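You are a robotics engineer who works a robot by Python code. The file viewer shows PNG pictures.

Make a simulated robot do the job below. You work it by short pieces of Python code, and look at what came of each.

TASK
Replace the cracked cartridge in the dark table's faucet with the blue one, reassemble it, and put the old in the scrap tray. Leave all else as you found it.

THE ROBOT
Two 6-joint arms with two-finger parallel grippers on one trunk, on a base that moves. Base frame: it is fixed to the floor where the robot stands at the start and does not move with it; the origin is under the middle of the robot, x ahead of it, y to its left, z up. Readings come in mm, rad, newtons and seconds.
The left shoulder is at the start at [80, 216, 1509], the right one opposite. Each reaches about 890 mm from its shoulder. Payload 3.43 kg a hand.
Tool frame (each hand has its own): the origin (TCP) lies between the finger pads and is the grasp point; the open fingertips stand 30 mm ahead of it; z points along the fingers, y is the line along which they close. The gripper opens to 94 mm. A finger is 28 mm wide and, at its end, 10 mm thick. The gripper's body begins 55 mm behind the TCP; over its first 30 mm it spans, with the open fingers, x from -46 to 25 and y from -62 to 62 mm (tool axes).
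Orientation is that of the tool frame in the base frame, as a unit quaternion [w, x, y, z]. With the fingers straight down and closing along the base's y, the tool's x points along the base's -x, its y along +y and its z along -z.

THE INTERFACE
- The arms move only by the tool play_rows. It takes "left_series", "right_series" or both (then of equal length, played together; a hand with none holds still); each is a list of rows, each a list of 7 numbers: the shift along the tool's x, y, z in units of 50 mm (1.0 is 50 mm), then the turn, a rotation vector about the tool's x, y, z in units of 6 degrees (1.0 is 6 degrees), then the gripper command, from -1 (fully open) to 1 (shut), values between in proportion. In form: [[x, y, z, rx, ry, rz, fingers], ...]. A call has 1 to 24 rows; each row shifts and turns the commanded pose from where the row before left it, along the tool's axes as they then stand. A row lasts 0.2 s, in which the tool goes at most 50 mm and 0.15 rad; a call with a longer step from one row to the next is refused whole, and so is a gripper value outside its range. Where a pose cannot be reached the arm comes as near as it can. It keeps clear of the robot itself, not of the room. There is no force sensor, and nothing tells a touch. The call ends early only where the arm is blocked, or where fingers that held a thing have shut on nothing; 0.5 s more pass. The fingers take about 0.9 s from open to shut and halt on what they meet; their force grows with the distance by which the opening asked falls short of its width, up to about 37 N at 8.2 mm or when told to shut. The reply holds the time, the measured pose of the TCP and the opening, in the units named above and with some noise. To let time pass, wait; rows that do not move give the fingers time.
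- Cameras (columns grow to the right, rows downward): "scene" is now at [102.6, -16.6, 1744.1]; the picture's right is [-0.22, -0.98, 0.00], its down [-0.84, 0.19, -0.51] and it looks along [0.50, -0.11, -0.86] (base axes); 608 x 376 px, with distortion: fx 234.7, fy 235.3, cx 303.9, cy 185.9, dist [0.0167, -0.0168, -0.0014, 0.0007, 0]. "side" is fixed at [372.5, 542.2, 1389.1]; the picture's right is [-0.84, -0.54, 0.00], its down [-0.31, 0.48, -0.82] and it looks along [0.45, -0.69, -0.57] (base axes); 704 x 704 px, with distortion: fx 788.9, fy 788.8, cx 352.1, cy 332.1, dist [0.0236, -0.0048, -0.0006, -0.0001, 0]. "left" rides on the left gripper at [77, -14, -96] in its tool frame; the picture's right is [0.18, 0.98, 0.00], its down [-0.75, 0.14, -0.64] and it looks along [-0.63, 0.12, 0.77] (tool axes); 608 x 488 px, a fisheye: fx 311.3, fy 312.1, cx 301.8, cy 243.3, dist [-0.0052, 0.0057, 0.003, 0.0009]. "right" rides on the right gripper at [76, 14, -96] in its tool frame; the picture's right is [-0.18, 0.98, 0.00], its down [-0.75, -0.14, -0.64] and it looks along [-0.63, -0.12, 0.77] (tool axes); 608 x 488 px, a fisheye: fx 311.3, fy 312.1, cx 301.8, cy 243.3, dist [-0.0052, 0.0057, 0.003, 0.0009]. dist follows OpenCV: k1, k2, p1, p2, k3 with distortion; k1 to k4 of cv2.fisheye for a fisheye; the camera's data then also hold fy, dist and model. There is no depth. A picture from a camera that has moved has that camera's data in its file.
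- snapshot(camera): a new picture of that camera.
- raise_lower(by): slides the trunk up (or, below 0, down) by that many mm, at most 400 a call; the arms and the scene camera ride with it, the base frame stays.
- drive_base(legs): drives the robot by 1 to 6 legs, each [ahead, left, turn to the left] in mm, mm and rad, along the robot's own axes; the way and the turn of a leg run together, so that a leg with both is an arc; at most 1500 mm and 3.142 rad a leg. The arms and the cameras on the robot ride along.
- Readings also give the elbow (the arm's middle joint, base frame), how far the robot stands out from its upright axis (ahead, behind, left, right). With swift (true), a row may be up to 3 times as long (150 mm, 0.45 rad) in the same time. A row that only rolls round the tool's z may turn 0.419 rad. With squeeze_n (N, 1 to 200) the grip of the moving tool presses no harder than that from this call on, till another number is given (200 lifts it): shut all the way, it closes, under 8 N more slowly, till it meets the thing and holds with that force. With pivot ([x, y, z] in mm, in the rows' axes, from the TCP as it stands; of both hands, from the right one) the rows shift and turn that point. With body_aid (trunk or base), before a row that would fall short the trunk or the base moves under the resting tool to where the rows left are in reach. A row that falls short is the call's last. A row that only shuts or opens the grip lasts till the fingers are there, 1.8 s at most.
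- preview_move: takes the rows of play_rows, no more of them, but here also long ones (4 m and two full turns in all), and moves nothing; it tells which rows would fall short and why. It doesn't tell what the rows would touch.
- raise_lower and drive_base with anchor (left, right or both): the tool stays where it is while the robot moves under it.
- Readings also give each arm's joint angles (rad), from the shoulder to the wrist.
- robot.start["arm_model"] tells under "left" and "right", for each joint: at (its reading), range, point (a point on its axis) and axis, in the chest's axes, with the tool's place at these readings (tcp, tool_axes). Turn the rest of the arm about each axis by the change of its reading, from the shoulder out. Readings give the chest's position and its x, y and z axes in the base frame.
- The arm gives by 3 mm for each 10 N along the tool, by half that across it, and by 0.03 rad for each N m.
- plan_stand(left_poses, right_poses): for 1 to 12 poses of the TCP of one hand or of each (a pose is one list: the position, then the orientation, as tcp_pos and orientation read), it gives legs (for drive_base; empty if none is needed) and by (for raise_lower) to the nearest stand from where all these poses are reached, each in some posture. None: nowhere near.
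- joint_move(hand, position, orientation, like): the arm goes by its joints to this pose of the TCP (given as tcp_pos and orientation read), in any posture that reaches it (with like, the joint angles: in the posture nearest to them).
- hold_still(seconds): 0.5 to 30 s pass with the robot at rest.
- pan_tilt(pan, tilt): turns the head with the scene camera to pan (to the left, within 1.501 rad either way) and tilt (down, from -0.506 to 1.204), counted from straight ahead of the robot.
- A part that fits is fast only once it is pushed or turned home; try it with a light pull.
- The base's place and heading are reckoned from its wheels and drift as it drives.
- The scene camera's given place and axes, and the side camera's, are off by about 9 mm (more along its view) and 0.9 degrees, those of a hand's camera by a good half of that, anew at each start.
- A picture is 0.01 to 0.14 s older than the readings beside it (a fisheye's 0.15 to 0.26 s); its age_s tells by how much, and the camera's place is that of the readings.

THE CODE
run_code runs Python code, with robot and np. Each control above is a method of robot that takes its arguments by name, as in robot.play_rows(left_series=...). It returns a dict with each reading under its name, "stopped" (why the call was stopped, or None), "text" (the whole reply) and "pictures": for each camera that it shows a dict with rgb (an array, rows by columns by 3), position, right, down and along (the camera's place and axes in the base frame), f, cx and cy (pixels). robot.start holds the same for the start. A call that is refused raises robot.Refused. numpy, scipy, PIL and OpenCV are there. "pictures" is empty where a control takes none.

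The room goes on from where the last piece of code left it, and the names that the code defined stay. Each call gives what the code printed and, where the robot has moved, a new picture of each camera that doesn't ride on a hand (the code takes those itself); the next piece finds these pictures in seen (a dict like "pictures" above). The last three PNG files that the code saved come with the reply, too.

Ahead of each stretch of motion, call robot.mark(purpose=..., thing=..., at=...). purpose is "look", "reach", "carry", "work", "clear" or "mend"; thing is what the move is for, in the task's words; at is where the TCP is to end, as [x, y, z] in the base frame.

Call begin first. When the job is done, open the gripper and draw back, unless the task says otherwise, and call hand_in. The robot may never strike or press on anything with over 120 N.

Request:
begin()

```text
The code runs in /workdir/runs/start0.
clock: 0.0
left_tcp_pos: [544.4, 48.2, 1069.2]
left_orientation: [0.0, 0.001, 1.0, 0.0]
left_finger_gap: 93.9
left_joint angles: [-0.347, 0.429, 0.0, 1.511, 0.0, -1.941, 0.347]
left_elbow: [254.8, 153.1, 1193.0]
right_tcp_pos: [452.5, -457.9, 1057.3]
right_orientation: [0.0, 0.0, 1.0, 0.001]
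right_finger_gap: 94.1
right_joint angles: [0.578, 0.286, 0.0, 1.691, 0.0, -1.977, -0.578]
right_elbow: [195.6, -289.5, 1172.0]
trunk travel left (down, up): [-840.0, 0.0]
robot x, y, heading: [-2.8, 0.2, 0.003]
stands out: [594.0, 332.0, 305.0, 520.0]
chest position: [0.2, 0.3, 1507.2]
chest axes: [[1.0, 0.0, -0.0002], [0.0, 1.0, 0.0001], [0.0002, -0.0001, 1.0]]
head pan, tilt: [-0.223, 1.033]
at 0 s; pictures: scene, side
```

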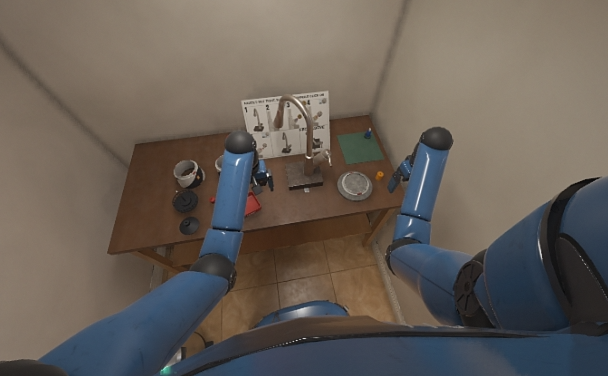

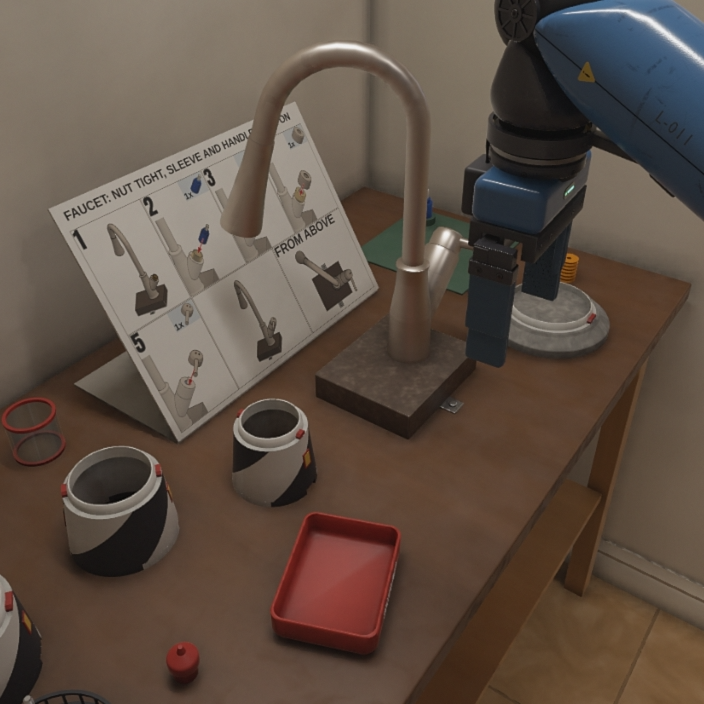

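```python
from PIL import Image
import cv2, json
print(robot.start.keys())
print(robot.start['arm_model'])
P={}
for c in ['scene','side','left','right']:
    r=robot.snapshot(camera=c)
    P[c]=r['pictures'][c]
    print(c,{k:v for k,v in P[c].items() if k!='rgb'})
def save(name,im,box=None,s=1):
    im=Image.fromarray(np.asarray(im).astype(np.uint8))
    if box: im=im.crop(box)
    if s!=1: im=im.resize((int(im.width*s),int(im.height*s)),Image.LANCZOS)
    im.save(name)
save('a.png',P['side']['rgb'],(40,90,400,450),3)
save('b.png',P['left']['rgb'],None,2)
save('c.png',P['right']['rgb'],None,2)
```

```text
dict_keys(['stopped', 'text', 'clock', 'left_tcp_pos', 'left_orientation', 'left_finger_gap', 'left_joint angles', 'left_elbow', 'right_tcp_pos', 'right_orientation', 'right_finger_gap', 'right_joint angles', 'right_elbow', 'trunk travel left (down, up)', 'robot x, y, heading', 'stands out', 'chest position', 'chest axes', 'head pan, tilt', 'pictures', 'arm_model'])
{'left': {'at': [-0.34662, 0.42865, 0.0, 1.51198, 0.0, -1.94063, 0.34662], 'range': [[-1.8675, 1.8675], [-1.15192, 2.16421], [0.0, 0.0], [0.03491, 2.56563], [-2.86234, 2.86234], [-2.00713, 2.00713], [-3.00197, 3.00197]], 'point': [[79.6, 215.8, 102.1], [79.6, 215.8, 0.2], [122.2, 200.4, -98.7], [253.1, 153.1, -314.0], [354.8, 116.4, -311.8], [544.1, 48.0, -233.7], [544.1, 48.0, -303.7]], 'axis': [[-0.0002, 0.0001, 1.0], [-0.3397, -0.9405, 0.0], [0.0, 0.0, 0.0], [-0.3397, -0.9405, 0.0], [-0.8769, 0.3167, -0.3616], [-0.3397, -0.9405, 0.0], [-0.0002, 0.0, 1.0]], 'slides': [False, False, False, False, False, False, False], 'tcp': [544.2, 48.0, -438.7], 'tool_axes': [[-1.0, 0.0, -0.0002], [0.0, 1.0, 0.0], [0.0002, 0.0, -1.0]]}, 'right': {'at': [0.5784, 0.28536, 0.0, 1.6921, 0.0, -1.97746, -0.5784], 'range': [[-1.8675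, 1.8675], [-1.15192, 2.16421], [0.0, 0.0], [0.03491, 2.56563], [-2.86234, 2.86234], [-2.00713, 2.00713], [-3.00197, 3.00197]], 'point': [[79.6, -215.5, 102.1], [79.6, -215.5, 0.2], [105.3, -232.2, -104.1], [194.9, -290.7, -337.1], [285.3, -349.8, -330.8], [451.4, -458.2, -245.4], [451.4, -458.2, -315.4]], 'axis': [[0.0002, -0.0001, -1.0], [-0.5467, -0.8373, -0.0001], [0.0, 0.0, 0.0], [-0.5467, -0.8373, -0.0001], [0.7689, -0.5021, 0.3958], [-0.5467, -0.8373, 0.0], [0.0002, -0.0001, -1.0]], 'slides': [False, False, False, False, False, False, False], 'tcp': [451.4, -458.2, -450.4], 'tool_axes': [[-1.0, 0.0, -0.0002], [0.0, 1.0, -0.0001], [0.0002, -0.0001, -1.0]]}}
scene {'position': array([ 102.6,  -16.6, 1744.1]), 'right': array([-0.2216, -0.9751,  0.    ]), 'down': array([-0.8378,  0.1904, -0.5117]), 'along': array([ 0.499 , -0.1133, -0.8592]), 'f': 234.7, 'cx': 303.9, 'cy': 185.9, 'fy': 235.3, 'dist': array([ 0.0167, -0.0168, -0.0014,  0.0007,  0.    ]), 'model': 'radial', 'age_s': 0.05}
side {'position': array([ 372.5,  542.2, 1389.1]), 'right': array([-0.8401, -0.5424,  0.    ]), 'down': array([-0.3101,  0.4804, -0.8204]), 'along': array([ 0.445 , -0.6893, -0.5718]), 'f': 788.9, 'cx': 352.1, 'cy': 332.1, 'fy': 788.8, 'dist': array([ 0.0236, -0.0048, -0.0006, -0.0001,  0.    ]), 'model': 'radial', 'age_s': 0.116}
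left {'position': array([ 468.2,   32.2, 1165.2]), 'right': array([-1.844e-01,  9.829e-01,  6.000e-04]), 'down': array([0.7536, 0.141 , 0.642 ]), 'along': array([ 0.631 ,  0.1188, -0.7666]), 'f': 311.3, 'cx': 301.8, 'cy': 243.3, 'fy': 312.1, 'dist': array([-0.0052,  0.0057,  0.003 ,  0.0009]), 'model': 'fisheye', 'age_s': 0.202}
right {'position': array([ 375.8, -444.7, 1153.4]), 'right': array([1.836e-01, 9.830e-01, 4.000e-04]), 'down': array([ 0.7542, -0.1411,  0.6413]), 'along': array([ 0.6305, -0.1174, -0.7673]), 'f': 311.3, 'cx': 301.8, 'cy': 243.3, 'fy': 312.1, 'dist': array([-0.0052,  0.0057,  0.003 ,  0.0009]), 'model': 'fisheye', 'age_s': 0.196}
at 0 s; pictures: a.png, b.png, c.png
```

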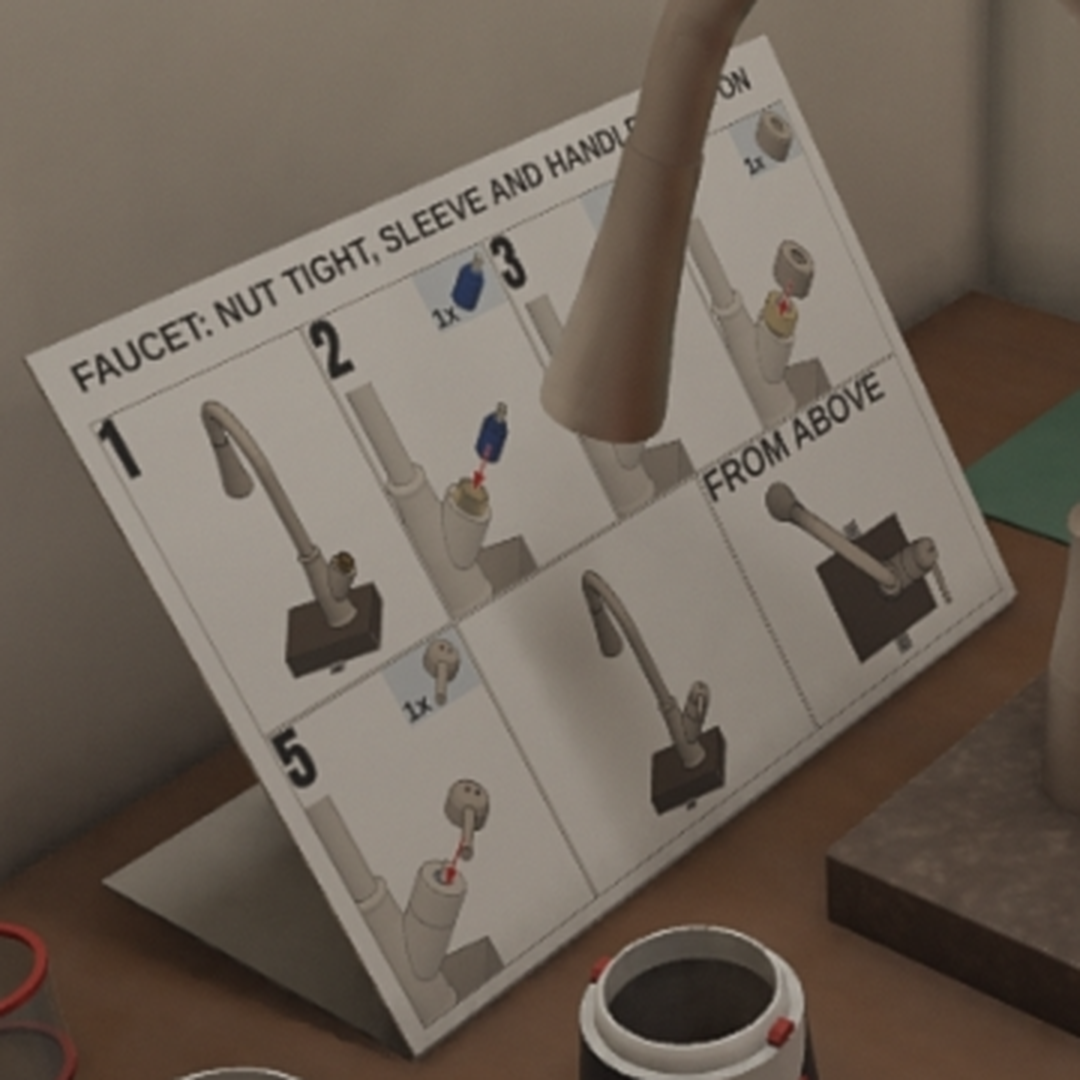

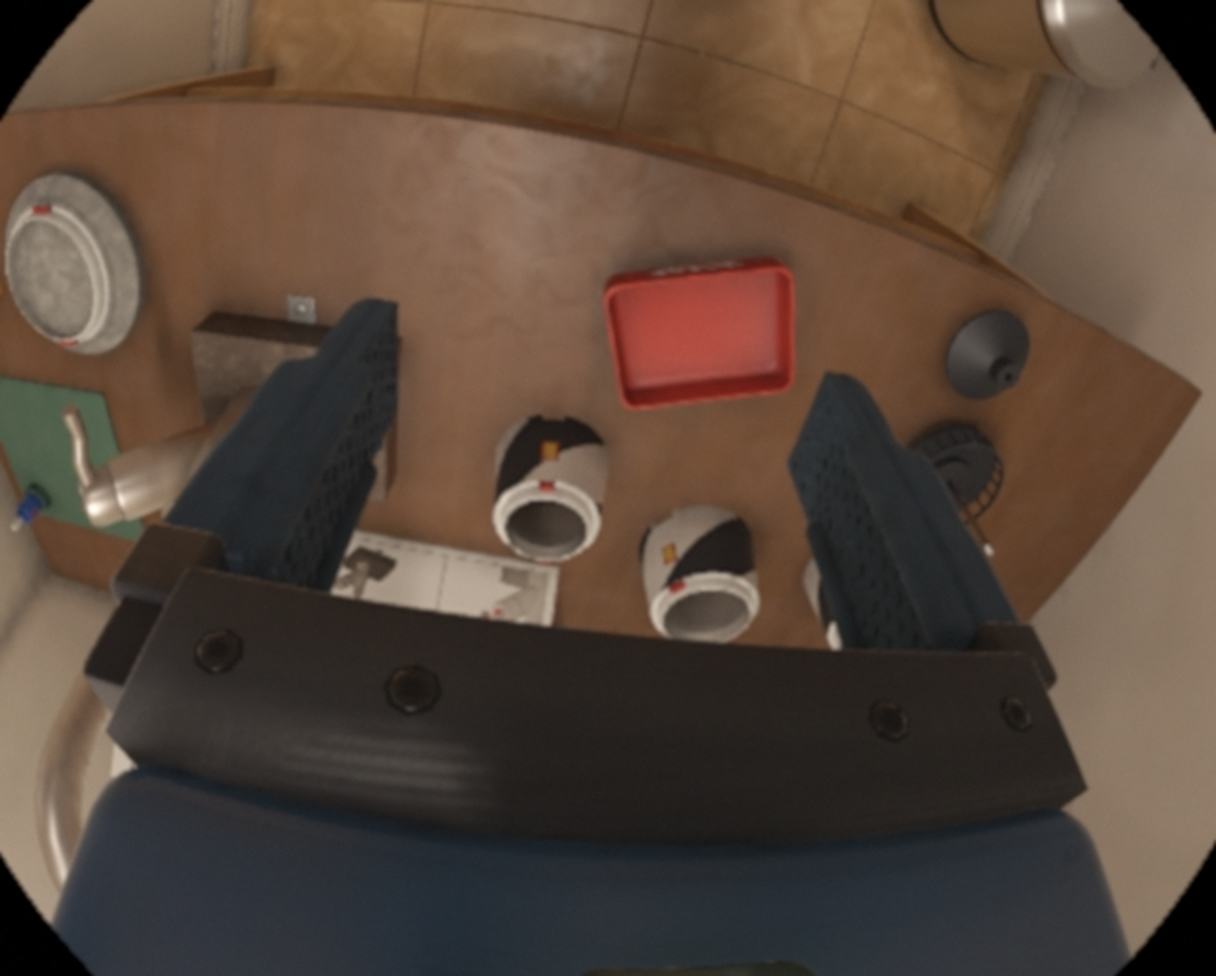

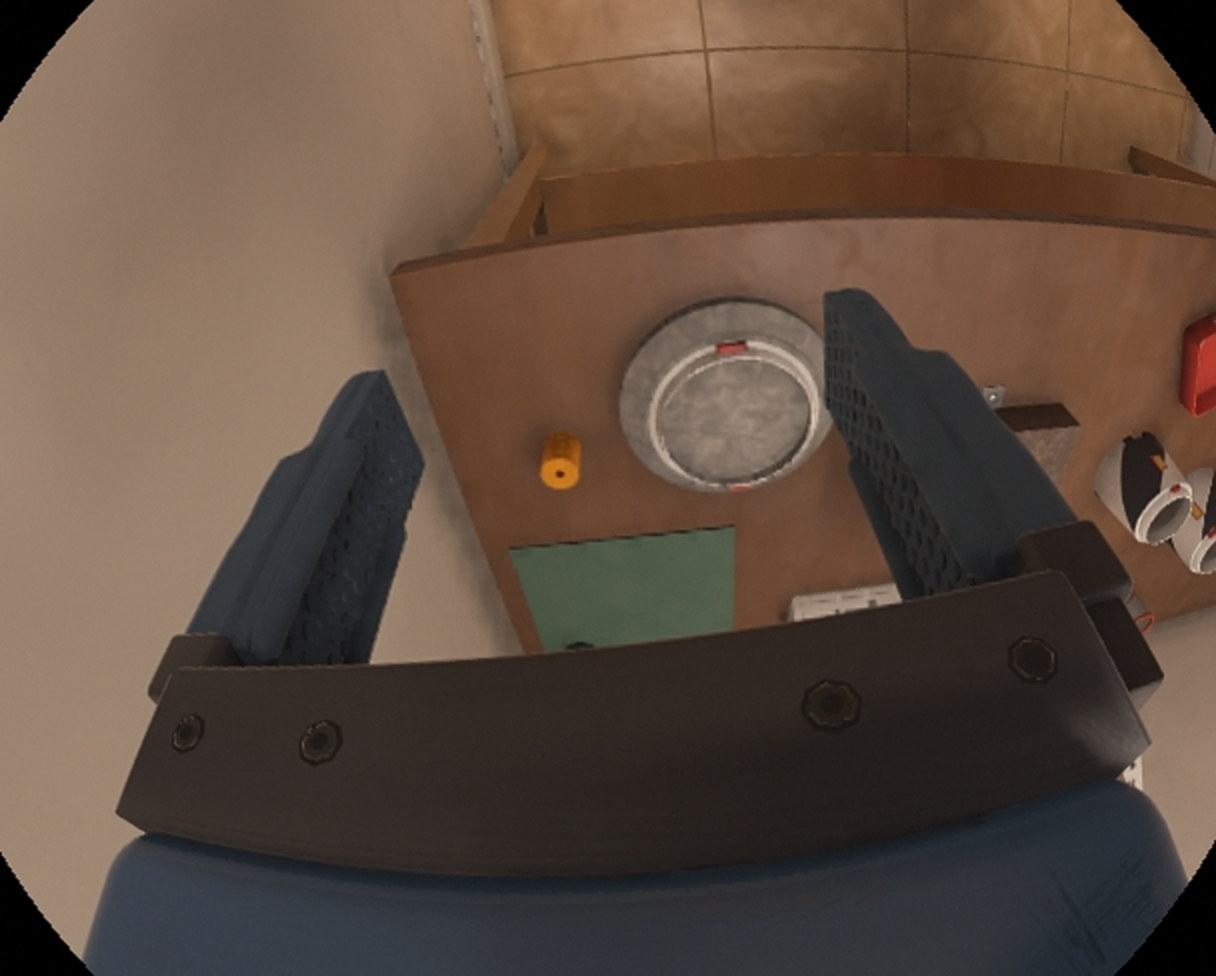

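```python
def stack(c,n=8):
    ims=[]
    for i in range(n):
        p=robot.snapshot(camera=c)['pictures'][c]
        ims.append(p['rgb'].astype(float))
    p=dict(p); p['rgb']=np.mean(ims,0)
    return p
for c in P: P[c]=stack(c)
P0=dict(P)
save('a.png',P['scene']['rgb'],(225,80,405,225),7)
save('b.png',P['side']['rgb'],(360,170,540,380),6)
save('c.png',P['left']['rgb'],(0,140,160,300),7)
```

```text
at 0 s; pictures: a.png, b.png, c.png
```

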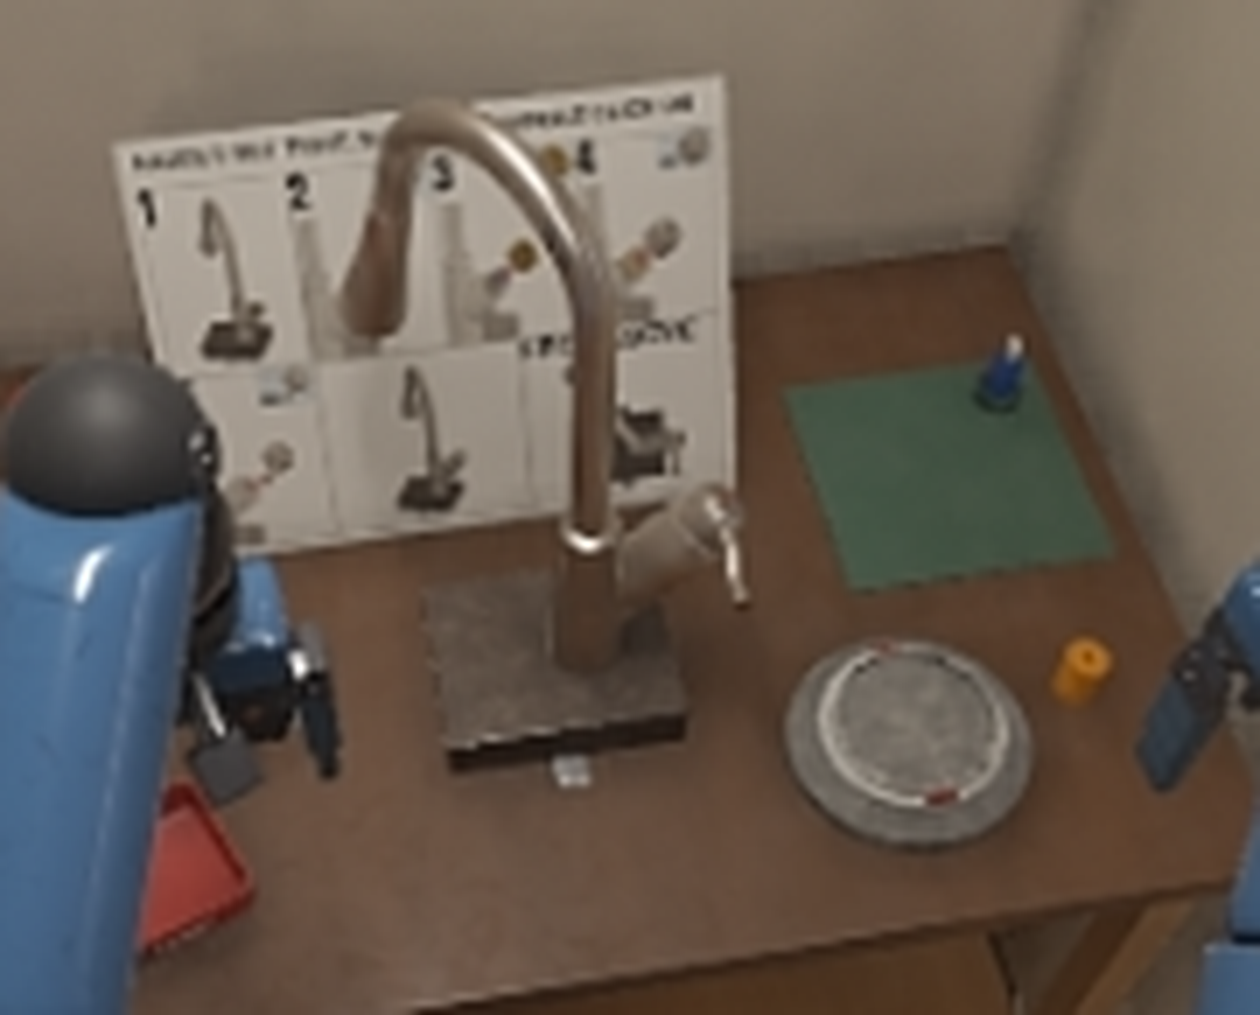

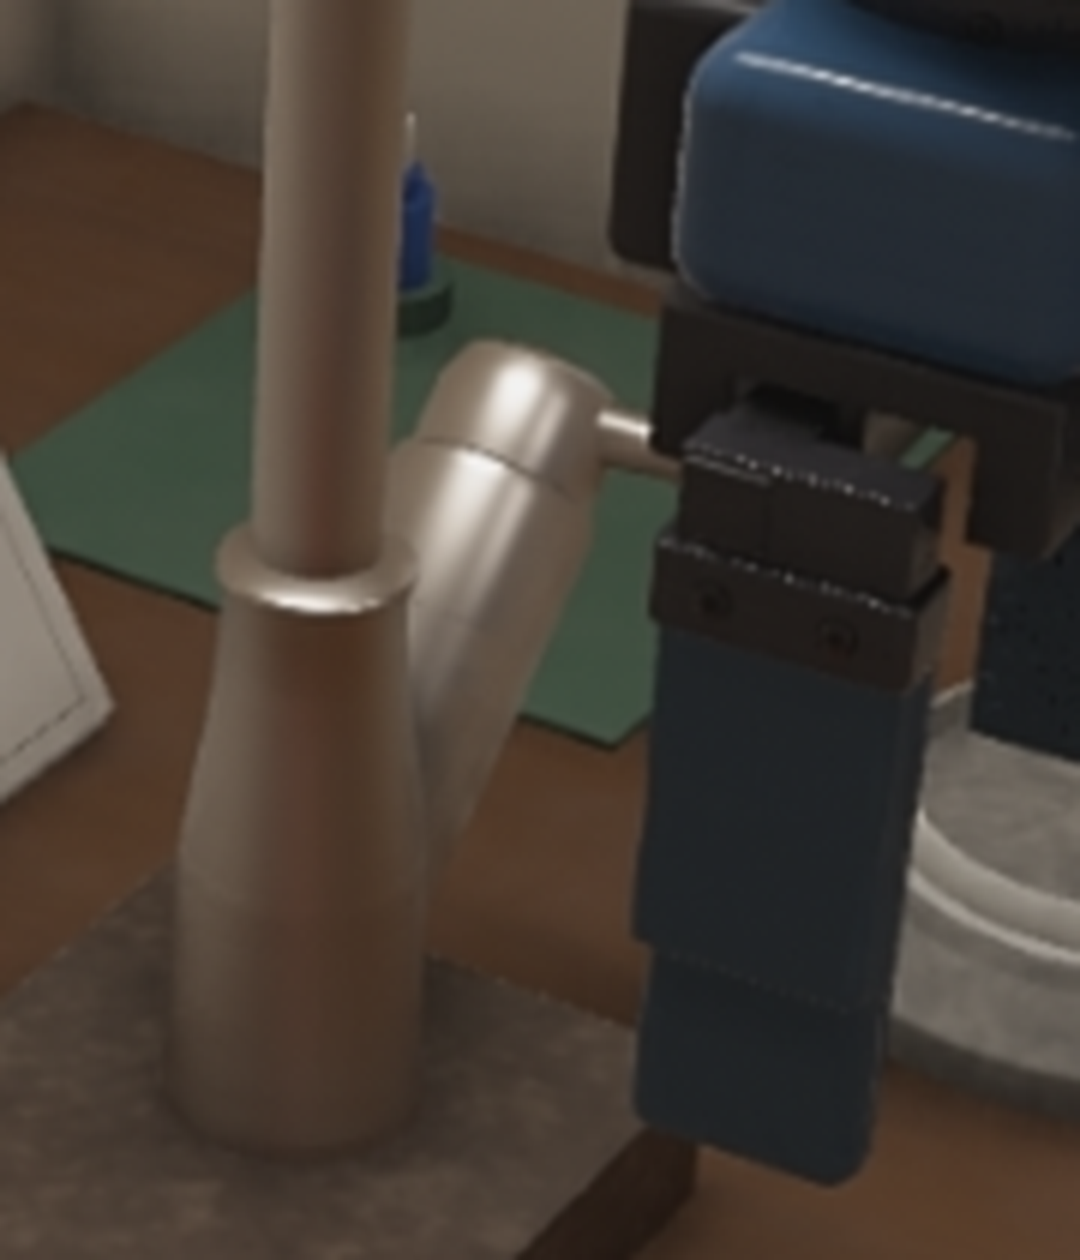

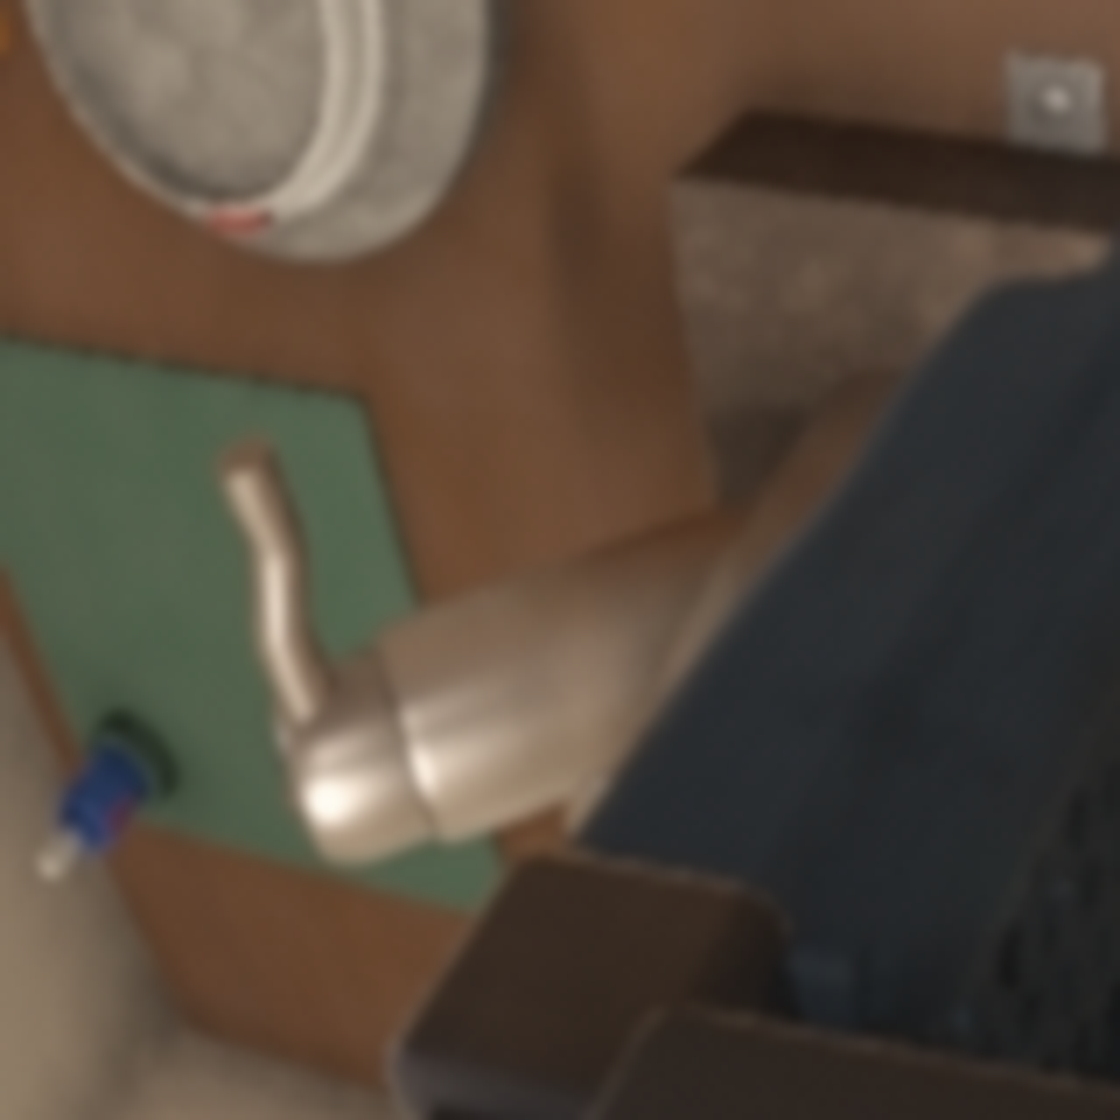

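```python
from scipy.spatial.transform import Rotation as Rot
from scipy.optimize import least_squares
np.set_printoptions(precision=3,suppress=True,linewidth=160)
def camR(p):
    M=np.array([p['right'],p['down'],p['along']],float).T
    u,s,vt=np.linalg.svd(M); return u@vt
def K(p): return np.array([[p['f'],0,p['cx']],[0,p['fy'],p['cy']],[0,0,1.]])
def proj(p,X):
    X=np.atleast_2d(np.array(X,float))
    Y=(X-p['position'])@camR(p)
    if p['model']=='fisheye':
        r=np.hypot(Y[:,0],Y[:,1]); th=np.arctan2(r,Y[:,2]); k=p['dist']
        td=th*(1+k[0]*th**2+k[1]*th**4+k[2]*th**6+k[3]*th**8)
        s=td/np.maximum(r,1e-9)
        return np.c_[p['f']*Y[:,0]*s+p['cx'],p['fy']*Y[:,1]*s+p['cy']]
    uv,_=cv2.projectPoints(Y.reshape(-1,1,3),np.zeros(3),np.zeros(3),K(p),np.array(p['dist'],float))
    return uv.reshape(-1,2)
def ray(p,uv):
    uv=np.array(uv,float).reshape(-1,1,2)
    if p['model']=='fisheye':
        x=(uv[:,0,0]-p['cx'])/p['f']; y=(uv[:,0,1]-p['cy'])/p['fy']; td=np.hypot(x,y); th=td.copy(); k=p['dist']
        for i in range(20): th=td/(1+k[0]*th**2+k[1]*th**4+k[2]*th**6+k[3]*th**8)
        s=np.sin(th)/np.maximum(td,1e-9)
        d=np.c_[x*s,y*s,np.cos(th)]
    else:
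        n=cv2.undistortPoints(uv,K(p),np.array(p['dist'],float)).reshape(-1,2)
        d=np.c_[n,np.ones(len(n))]
    d=d@camR(p).T
    d/=np.linalg.norm(d,axis=1)[:,None]
    return d[0] if len(d)==1 else d
def tri(obs):
    A=np.zeros((3,3));b=np.zeros(3)
    for p,uv in obs:
        d=ray(p,uv);M=np.eye(3)-np.outer(d,d);A+=M;b+=M@p['position']
    X=np.linalg.solve(A,b)
    return X,[round(float(np.linalg.norm(np.cross(X-p['position'],ray(p,uv)))),1) for p,uv in obs]
def onz(p,uv,z):
    d=ray(p,uv); return p['position']+d*(z-p['position'][2])/d[2]
def Z(box,s): return lambda u,v:(box[0]+(u+.5)/s-.5,box[1]+(v+.5)/s-.5)
sc=Z((225,80),7); sd=Z((360,170),6); lf=Z((0,140),7); l2=Z((0,0),2)
S,D,L,R_=[P0[c] for c in ['scene','side','left','right']]
print('mat near-left',tri([(S,sc(853,592)),(D,sd(612,742)),(L,lf(362,400)),(R_,l2(734,527))]))
print('mat near-right',tri([(S,sc(1115,553)),(R_,l2(511,549))]))
print('base top near-right',tri([(S,sc(686,708)),(L,lf(678,180))]))
print('base top near-left',tri([(S,sc(446,748)),(D,(409,417)),(R_,l2(1079,426))]))
print('screw',tri([(S,sc(571,770)),(D,(452,405)),(L,lf(1055,100)),(R_,l2(993,397))]))
print('cart tip',tri([(S,sc(1015,343)),(D,sd(405,115)),(L,lf(48,866))]))
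print('lever tip',tri([(S,sc(740,602)),(L,lf(243,455))]))
print('cap',tri([(S,sc(712,512)),(D,sd(522,410)),(L,lf(340,765))]))
print('table corner',tri([(D,(691,285)),(R_,l2(391,274)),(S,(409.5,204))]))
src=np.float32([[49,208.5],[295.5,102],[378.5,288.5],[178.5,442]])
Hm=cv2.getPerspectiveTransform(src,np.float32([[0,0],[1500,0],[1500,1060],[0,1060]]))
w=cv2.warpPerspective(D['rgb'].astype(np.float32),Hm,(1500,1060),flags=cv2.INTER_CUBIC)
save('a.png',np.clip(w*1.5,0,255))
```

```text
mat near-left (array([ 774.894, -397.911,  751.307]), [14.1, 8.5, 6.4, 1.5])
mat near-right (array([ 744.86 , -594.121,  764.613]), [6.0, 6.0])
base top near-right (array([ 670.026, -235.677,  796.941]), [7.8, 7.8])
base top near-left (array([686.339, -73.453, 782.373]), [10.3, 8.0, 2.7])
screw (array([ 669.897, -158.413,  751.331]), [12.4, 7.2, 7.5, 1.0])
cart tip (array([ 925.512, -561.488,  821.408]), [14.3, 9.5, 5.0])
lever tip (array([ 661.34 , -258.356,  921.041]), [5.8, 5.8])
cap (array([ 742.359, -264.182,  916.722]), [10.7, 8.9, 4.8])
table corner (array([ 489.519, -619.324,  743.379]), [11.6, 1.6, 13.1])
at 0 s; pictures: a.png
```

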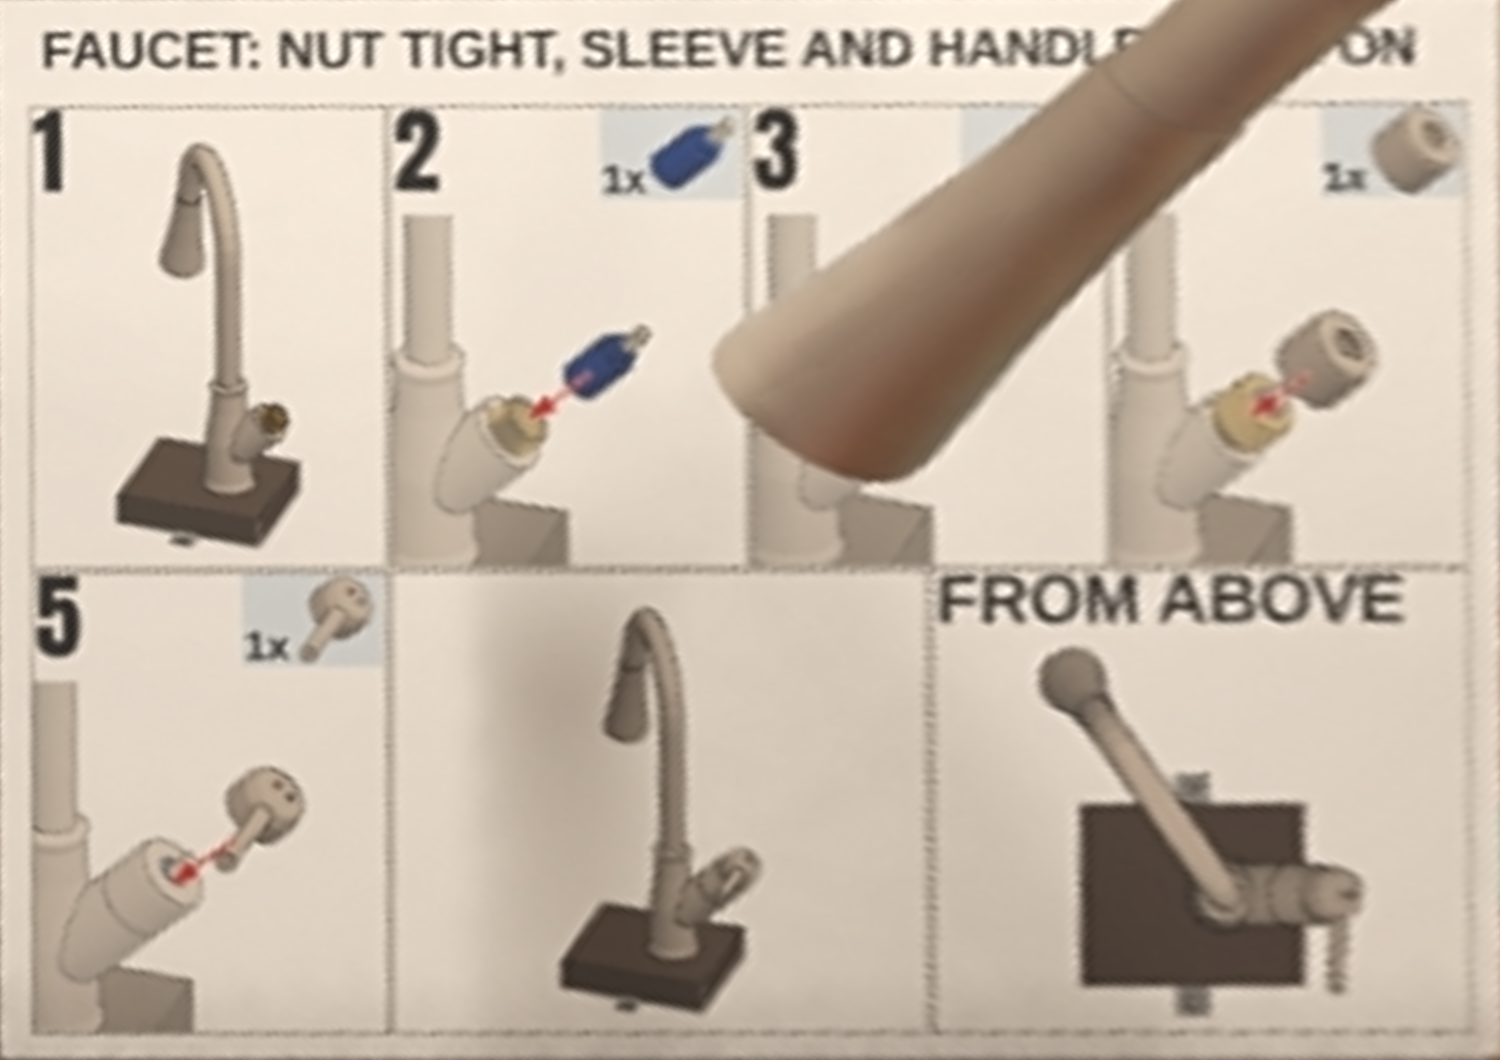

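```python
save('a.png',np.clip(S['rgb']*1.3,0,255),(90,70,450,340),4)
save('b.png',np.clip(D['rgb']*1.3,0,255),(250,160,704,680),3)
save('c.png',np.clip(R_['rgb']*1.2,0,255),(180,60,608,340),3.5)
```

```text
at 0 s; pictures: a.png, b.png, c.png
```

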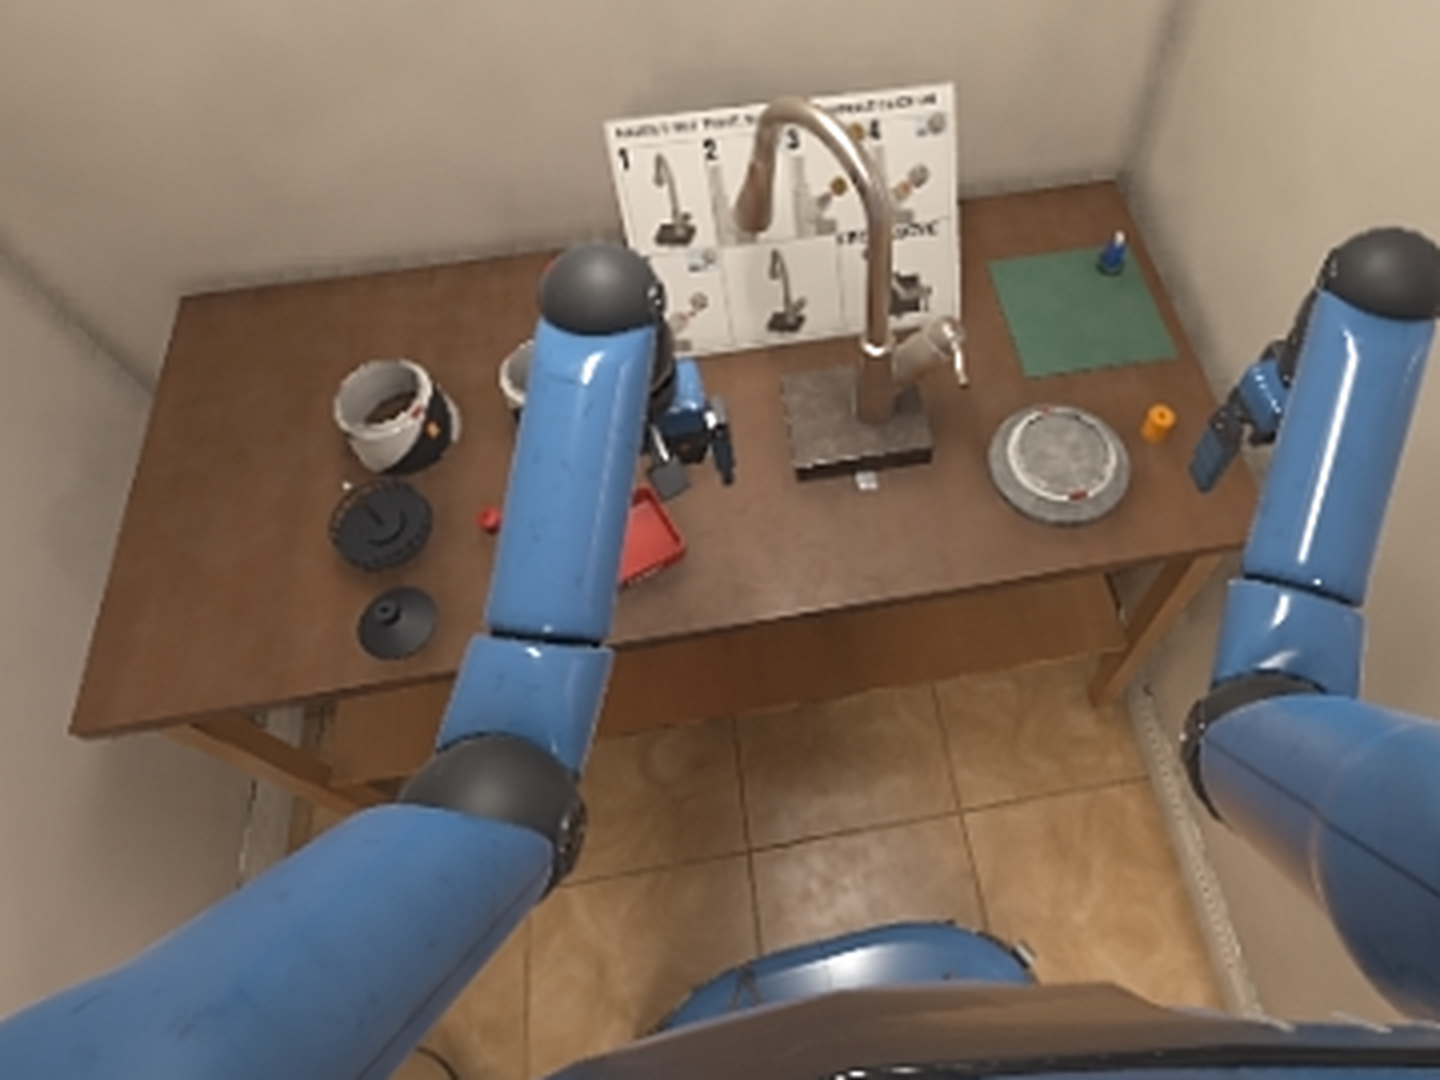

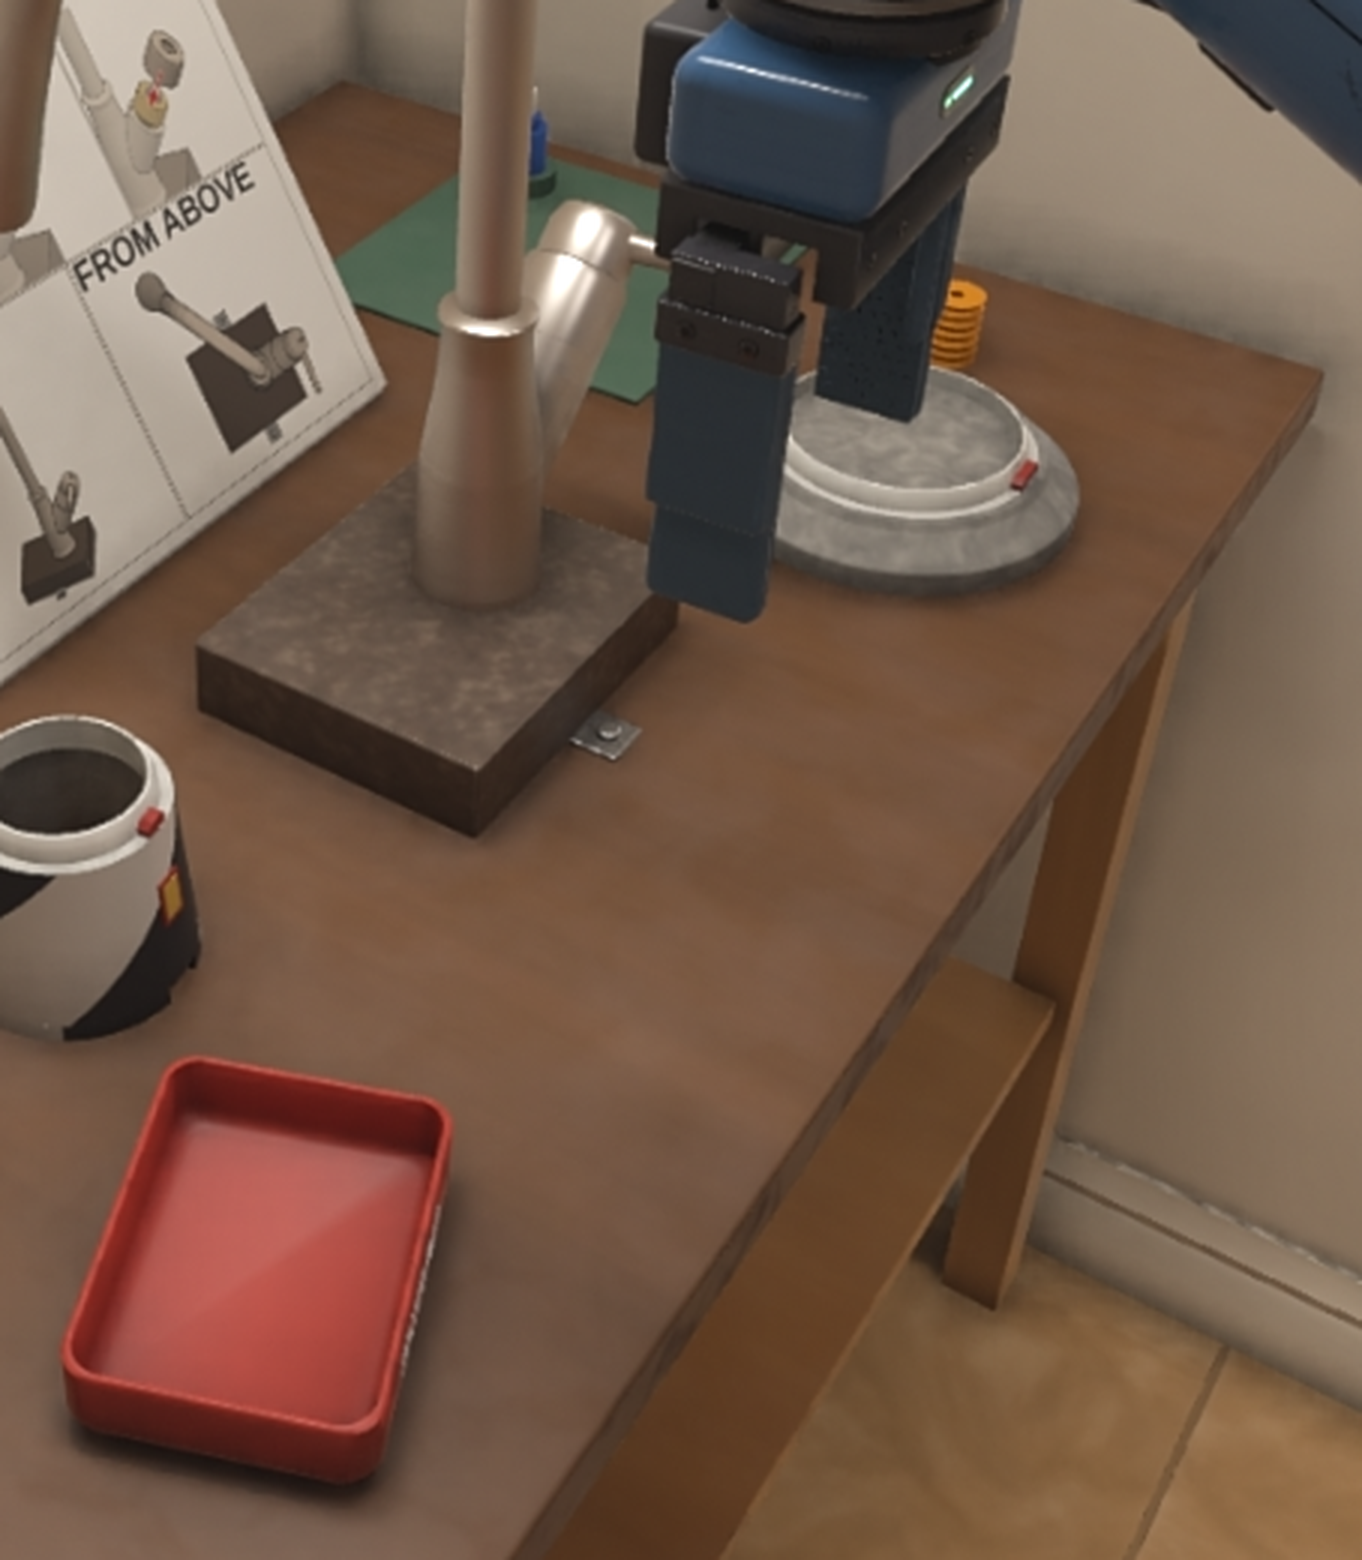

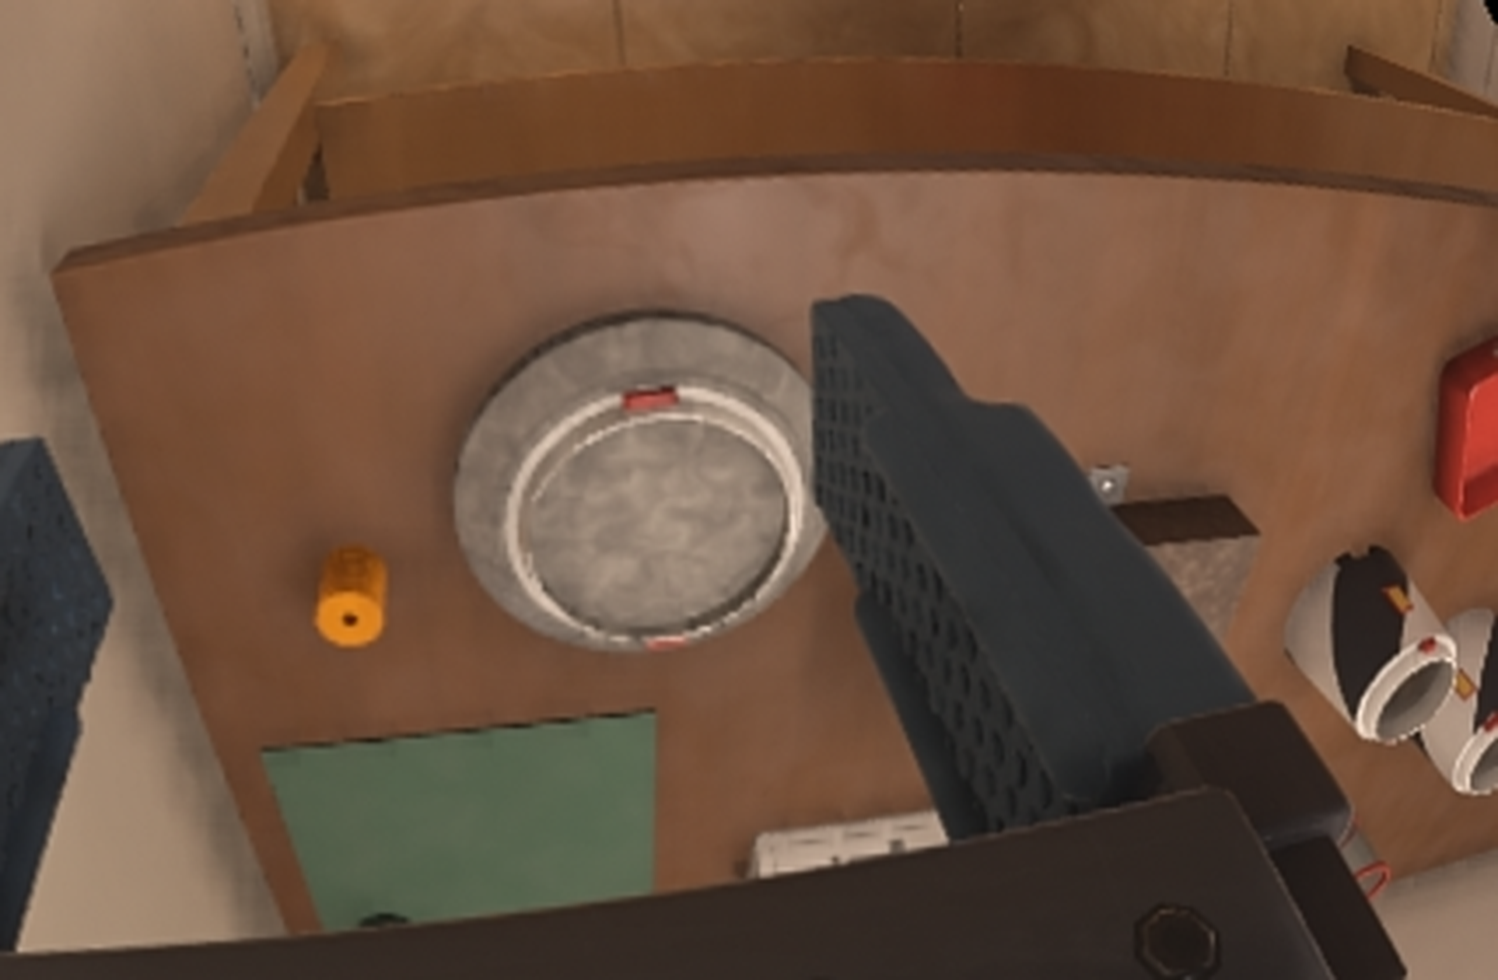

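```python
s4=Z((90,70),4); d3=Z((250,160),3); r35=Z((180,60),3.5); dA=Z((40,90),3)
obs0={
'matNL':{'scene':sc(853,592),'side':sd(612,740),'left':lf(362,402),'right':r35(655,712)},
'matNR':{'scene':sc(1115,553),'right':r35(262,752)},
'matFL':{'scene':sc(781,388),'side':d3(322,275)},
'baseTNR':{'scene':sc(686,708),'left':lf(678,180)},
'baseBNR':{'scene':sc(686,738),'left':lf(750,113),'side':d3(677,626)},
'baseTNL':{'scene':sc(446,748),'side':d3(476,769),'right':r35(1260,533)},
'baseBNL':{'scene':sc(450,773),'side':d3(476,836),'right':r35(1226,494)},
'baseTFL':{'scene':sc(422,586),'side':d3(196,645),'left':l2(385,500)},
'screw':{'scene':sc(571,770),'side':d3(608,730),'left':lf(1055,100),'right':r35(1107,485)},
'tabNR':{'side':d3(1323,373),'right':r35(51,273)},
'tabFR':{'side':d3(343,82),'scene':sc(1008,245),'left':lf(185,1020)},
'tabNL':{'scene':s4(69,733),'left':l2(1201,393)},
'orange':{'scene':sc(1088,657),'side':d3(958,294),'right':r35(350,619)},
'lugN':{'scene':sc(941,797),'side':d3(1024,474),'right':r35(650,399),'left':l2(41,210)},
'lugF':{'scene':sc(888,646),'right':r35(664,644),'left':lf(238,221)},
'cupLug':{'side':d3(151,821),'right':r35(1428,645),'left':l2(547,486)},
'sheetTL':{'scene':sc(111,143),'side':dA(25,357)},
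'sheetTR':{'scene':sc(723,74),'side':dA(766,35)},
'cartTip':{'scene':sc(1015,341),'left':lf(48,866)},
'leverTip':{'scene':sc(740,602),'left':lf(243,455)},
}
del obs0['matFL']
def adj(p,v):
    q=dict(p); M=Rot.from_rotvec(v[3:]).as_matrix()@camR(p)
    q['position']=p['position']+v[:3]; q['right'],q['down'],q['along']=M.T; return q
cams=['scene','side','left','right']; names=list(obs0)
X0=np.array([tri([(P0[c],uv) for c,uv in obs0[n].items()])[0] for n in names])
def res(v):
    cv={c:adj(P0[c],v[6*i:6*i+6]) for i,c in enumerate(cams)}; X=dict(zip(names,v[25:].reshape(-1,3))); zt=v[24]
    r=[]
    for n in names:
        for c,uv in obs0[n].items(): r+=list((proj(cv[c],X[n])[0]-uv)/0.5)
    for i,c in enumerate(cams):
        k=1 if i<2 else .55
        r+=list(v[6*i:6*i+3]/(6*k))+list(v[6*i+3:6*i+6]/(0.01*k))
    for n in ['baseBNR','baseBNL','tabNR','tabFR','tabNL']: r.append((X[n][2]-zt)/.5)
    for n in ['matNL','matNR']: r.append((X[n][2]-zt-2)/1)
    r.append((X['baseTNR'][2]-X['baseTNL'][2])/.5); r.append((X['baseTFL'][2]-X['baseTNL'][2])/.5); r.append((X['sheetTL'][2]-X['sheetTR'][2])/.5)
    return np.array(r)
o=least_squares(res,np.r_[np.zeros(24),750,X0.ravel()],x_scale='jac',loss='soft_l1')
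print(o.cost,o.x[:24].reshape(4,6),o.x[24])
LM=dict(zip(names,o.x[25:].reshape(-1,3)))
C0={c:adj(P0[c],o.x[6*i:6*i+6]) for i,c in enumerate(cams)}
for n in names: print(n,LM[n].round(1),{c:(proj(C0[c],LM[n])[0]-uv).round(1).tolist() for c,uv in obs0[n].items()})
S,D,L,R_=[C0[c] for c in cams]
print('cap',tri([(S,sc(712,512)),(D,sd(522,410)),(L,lf(340,765))]))
print('collar',tri([(S,sc(590,533)),(D,sd(318,562))]))
print('foot',tri([(S,sc(587,645)),(D,sd(293,1085))]))
zt=o.x[24]
for n,uv in [('matFL',sc(781,388)),('cartfoot',sc(998,398)),('plate',sc(908,745))]: print(n,onz(S,uv,zt+2))
for uv in [d3(180,1055),d3(452,1100),d3(385,1435),d3(58,1375)]: print('tray',onz(D,uv,zt+30))
print('wall',onz(D,d3(1040,1250),0),onz(D,d3(1360,1415),0),onz(S,s4(1130,720),0),onz(S,s4(1230,1000),0))
```

```text
10.448410754252007 [[ 1.267 -3.099 -1.533 -0.007 -0.011  0.002]
 [-0.878 -0.032  1.233  0.002  0.002 -0.004]
 [-3.388  1.953  2.103  0.002  0.003 -0.   ]
 [ 3.08  -0.867 -1.966 -0.005 -0.003 -0.004]] 747.3640331878726
matNL [ 778.8 -404.1  749.8] {'scene': [-0.2, -0.2], 'side': [-0.1, 0.3], 'left': [-0.2, -0.4], 'right': [-0.1, 0.3]}
matNR [ 769.3 -611.8  749.3] {'scene': [0.1, -0.0], 'right': [0.0, -0.0]}
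baseTNR [ 683.7 -248.2  781.8] {'scene': [0.1, 0.3], 'left': [0.0, 0.1]}
baseBNR [ 682.2 -248.6  747.4] {'scene': [-0.2, -0.0], 'left': [-0.1, -0.7], 'side': [-0.3, -0.2]}
baseTNL [691.3 -80.6 781.7] {'scene': [0.2, -0.3], 'side': [0.1, 0.3], 'right': [-0.1, 0.2]}
baseBNL [690.  -81.  747.4] {'scene': [0.1, -0.0], 'side': [-0.0, 0.1], 'right': [-0.0, 0.0]}
baseTFL [828.3 -87.1 781.6] {'scene': [-0.1, 0.1], 'side': [0.1, -0.3], 'left': [0.3, -0.0]}
screw [ 673.4 -164.2  749.8] {'scene': [0.1, -0.2], 'side': [0.2, 0.6], 'left': [-0.2, 0.4], 'right': [0.1, 0.1]}
tabNR [ 493.8 -623.6  747.3] {'side': [0.0, -0.2], 'right': [0.1, -0.1]}
tabFR [1107.5 -652.4  747.3] {'side': [0.2, -0.0], 'scene': [-0.2, -0.1], 'left': [0.1, 0.1]}
tabNL [554.7 726.1 747.4] {'scene': [-0.0, -0.1], 'left': [0.0, -0.0]}
orange [ 662.9 -535.6  784.2] {'scene': [0.0, 0.1], 'side': [-0.0, 0.0], 'right': [0.0, 0.0]}
lugN [ 581.1 -398.7  780.3] {'scene': [0.2, -0.2], 'side': [-0.0, -0.2], 'right': [0.0, -0.0], 'left': [0.2, -0.1]}
lugF [ 704.8 -400.9  781.1] {'scene': [-0.2, 0.1], 'right': [-0.0, -0.2], 'left': [-0.1, 0.2]}
cupLug [753.   47.3 823.1] {'side': [-0.0, -0.1], 'right': [-0.1, -0.5], 'left': [0.1, 0.1]}
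sheetTL [1062.6   67.1 1010.2] {'scene': [-0.3, 0.1], 'side': [0.0, -0.1]}
sheetTR [1042.4 -355.2 1010.3] {'scene': [0.4, 0.2], 'side': [-0.1, 0.1]}
cartTip [ 938.4 -577.8  814. ] {'scene': [-0.1, -0.2], 'left': [-0.0, -0.1]}
leverTip [ 672.1 -270.   912.8] {'scene': [0.1, 0.5], 'left': [0.0, 0.1]}
cap (array([ 748.497, -273.358,  912.573]), [0.8, 1.4, 1.9])
collar (array([ 752.208, -191.83 ,  911.812]), [2.5, 2.5])
foot (array([ 753.577, -193.288,  781.549]), [1.1, 1.1])
matFL [ 987.139 -411.709  749.364]
cartfoot [ 938.198 -580.408  749.364]
plate [ 640.798 -401.173  749.364]
tray [706.747  97.519 777.364]
tray [619.002  64.694 777.364]
tray [573.371 183.792 777.364]
tray [665.387 219.047 777.364]
wall [ 514.987 -647.418    0.   ] [ 295.418 -633.238    0.   ] [ 488.728 -635.887    0.   ] [  26.496 -625.986    0.   ]
at 0 s; pictures: none, as the robot has not moved
```

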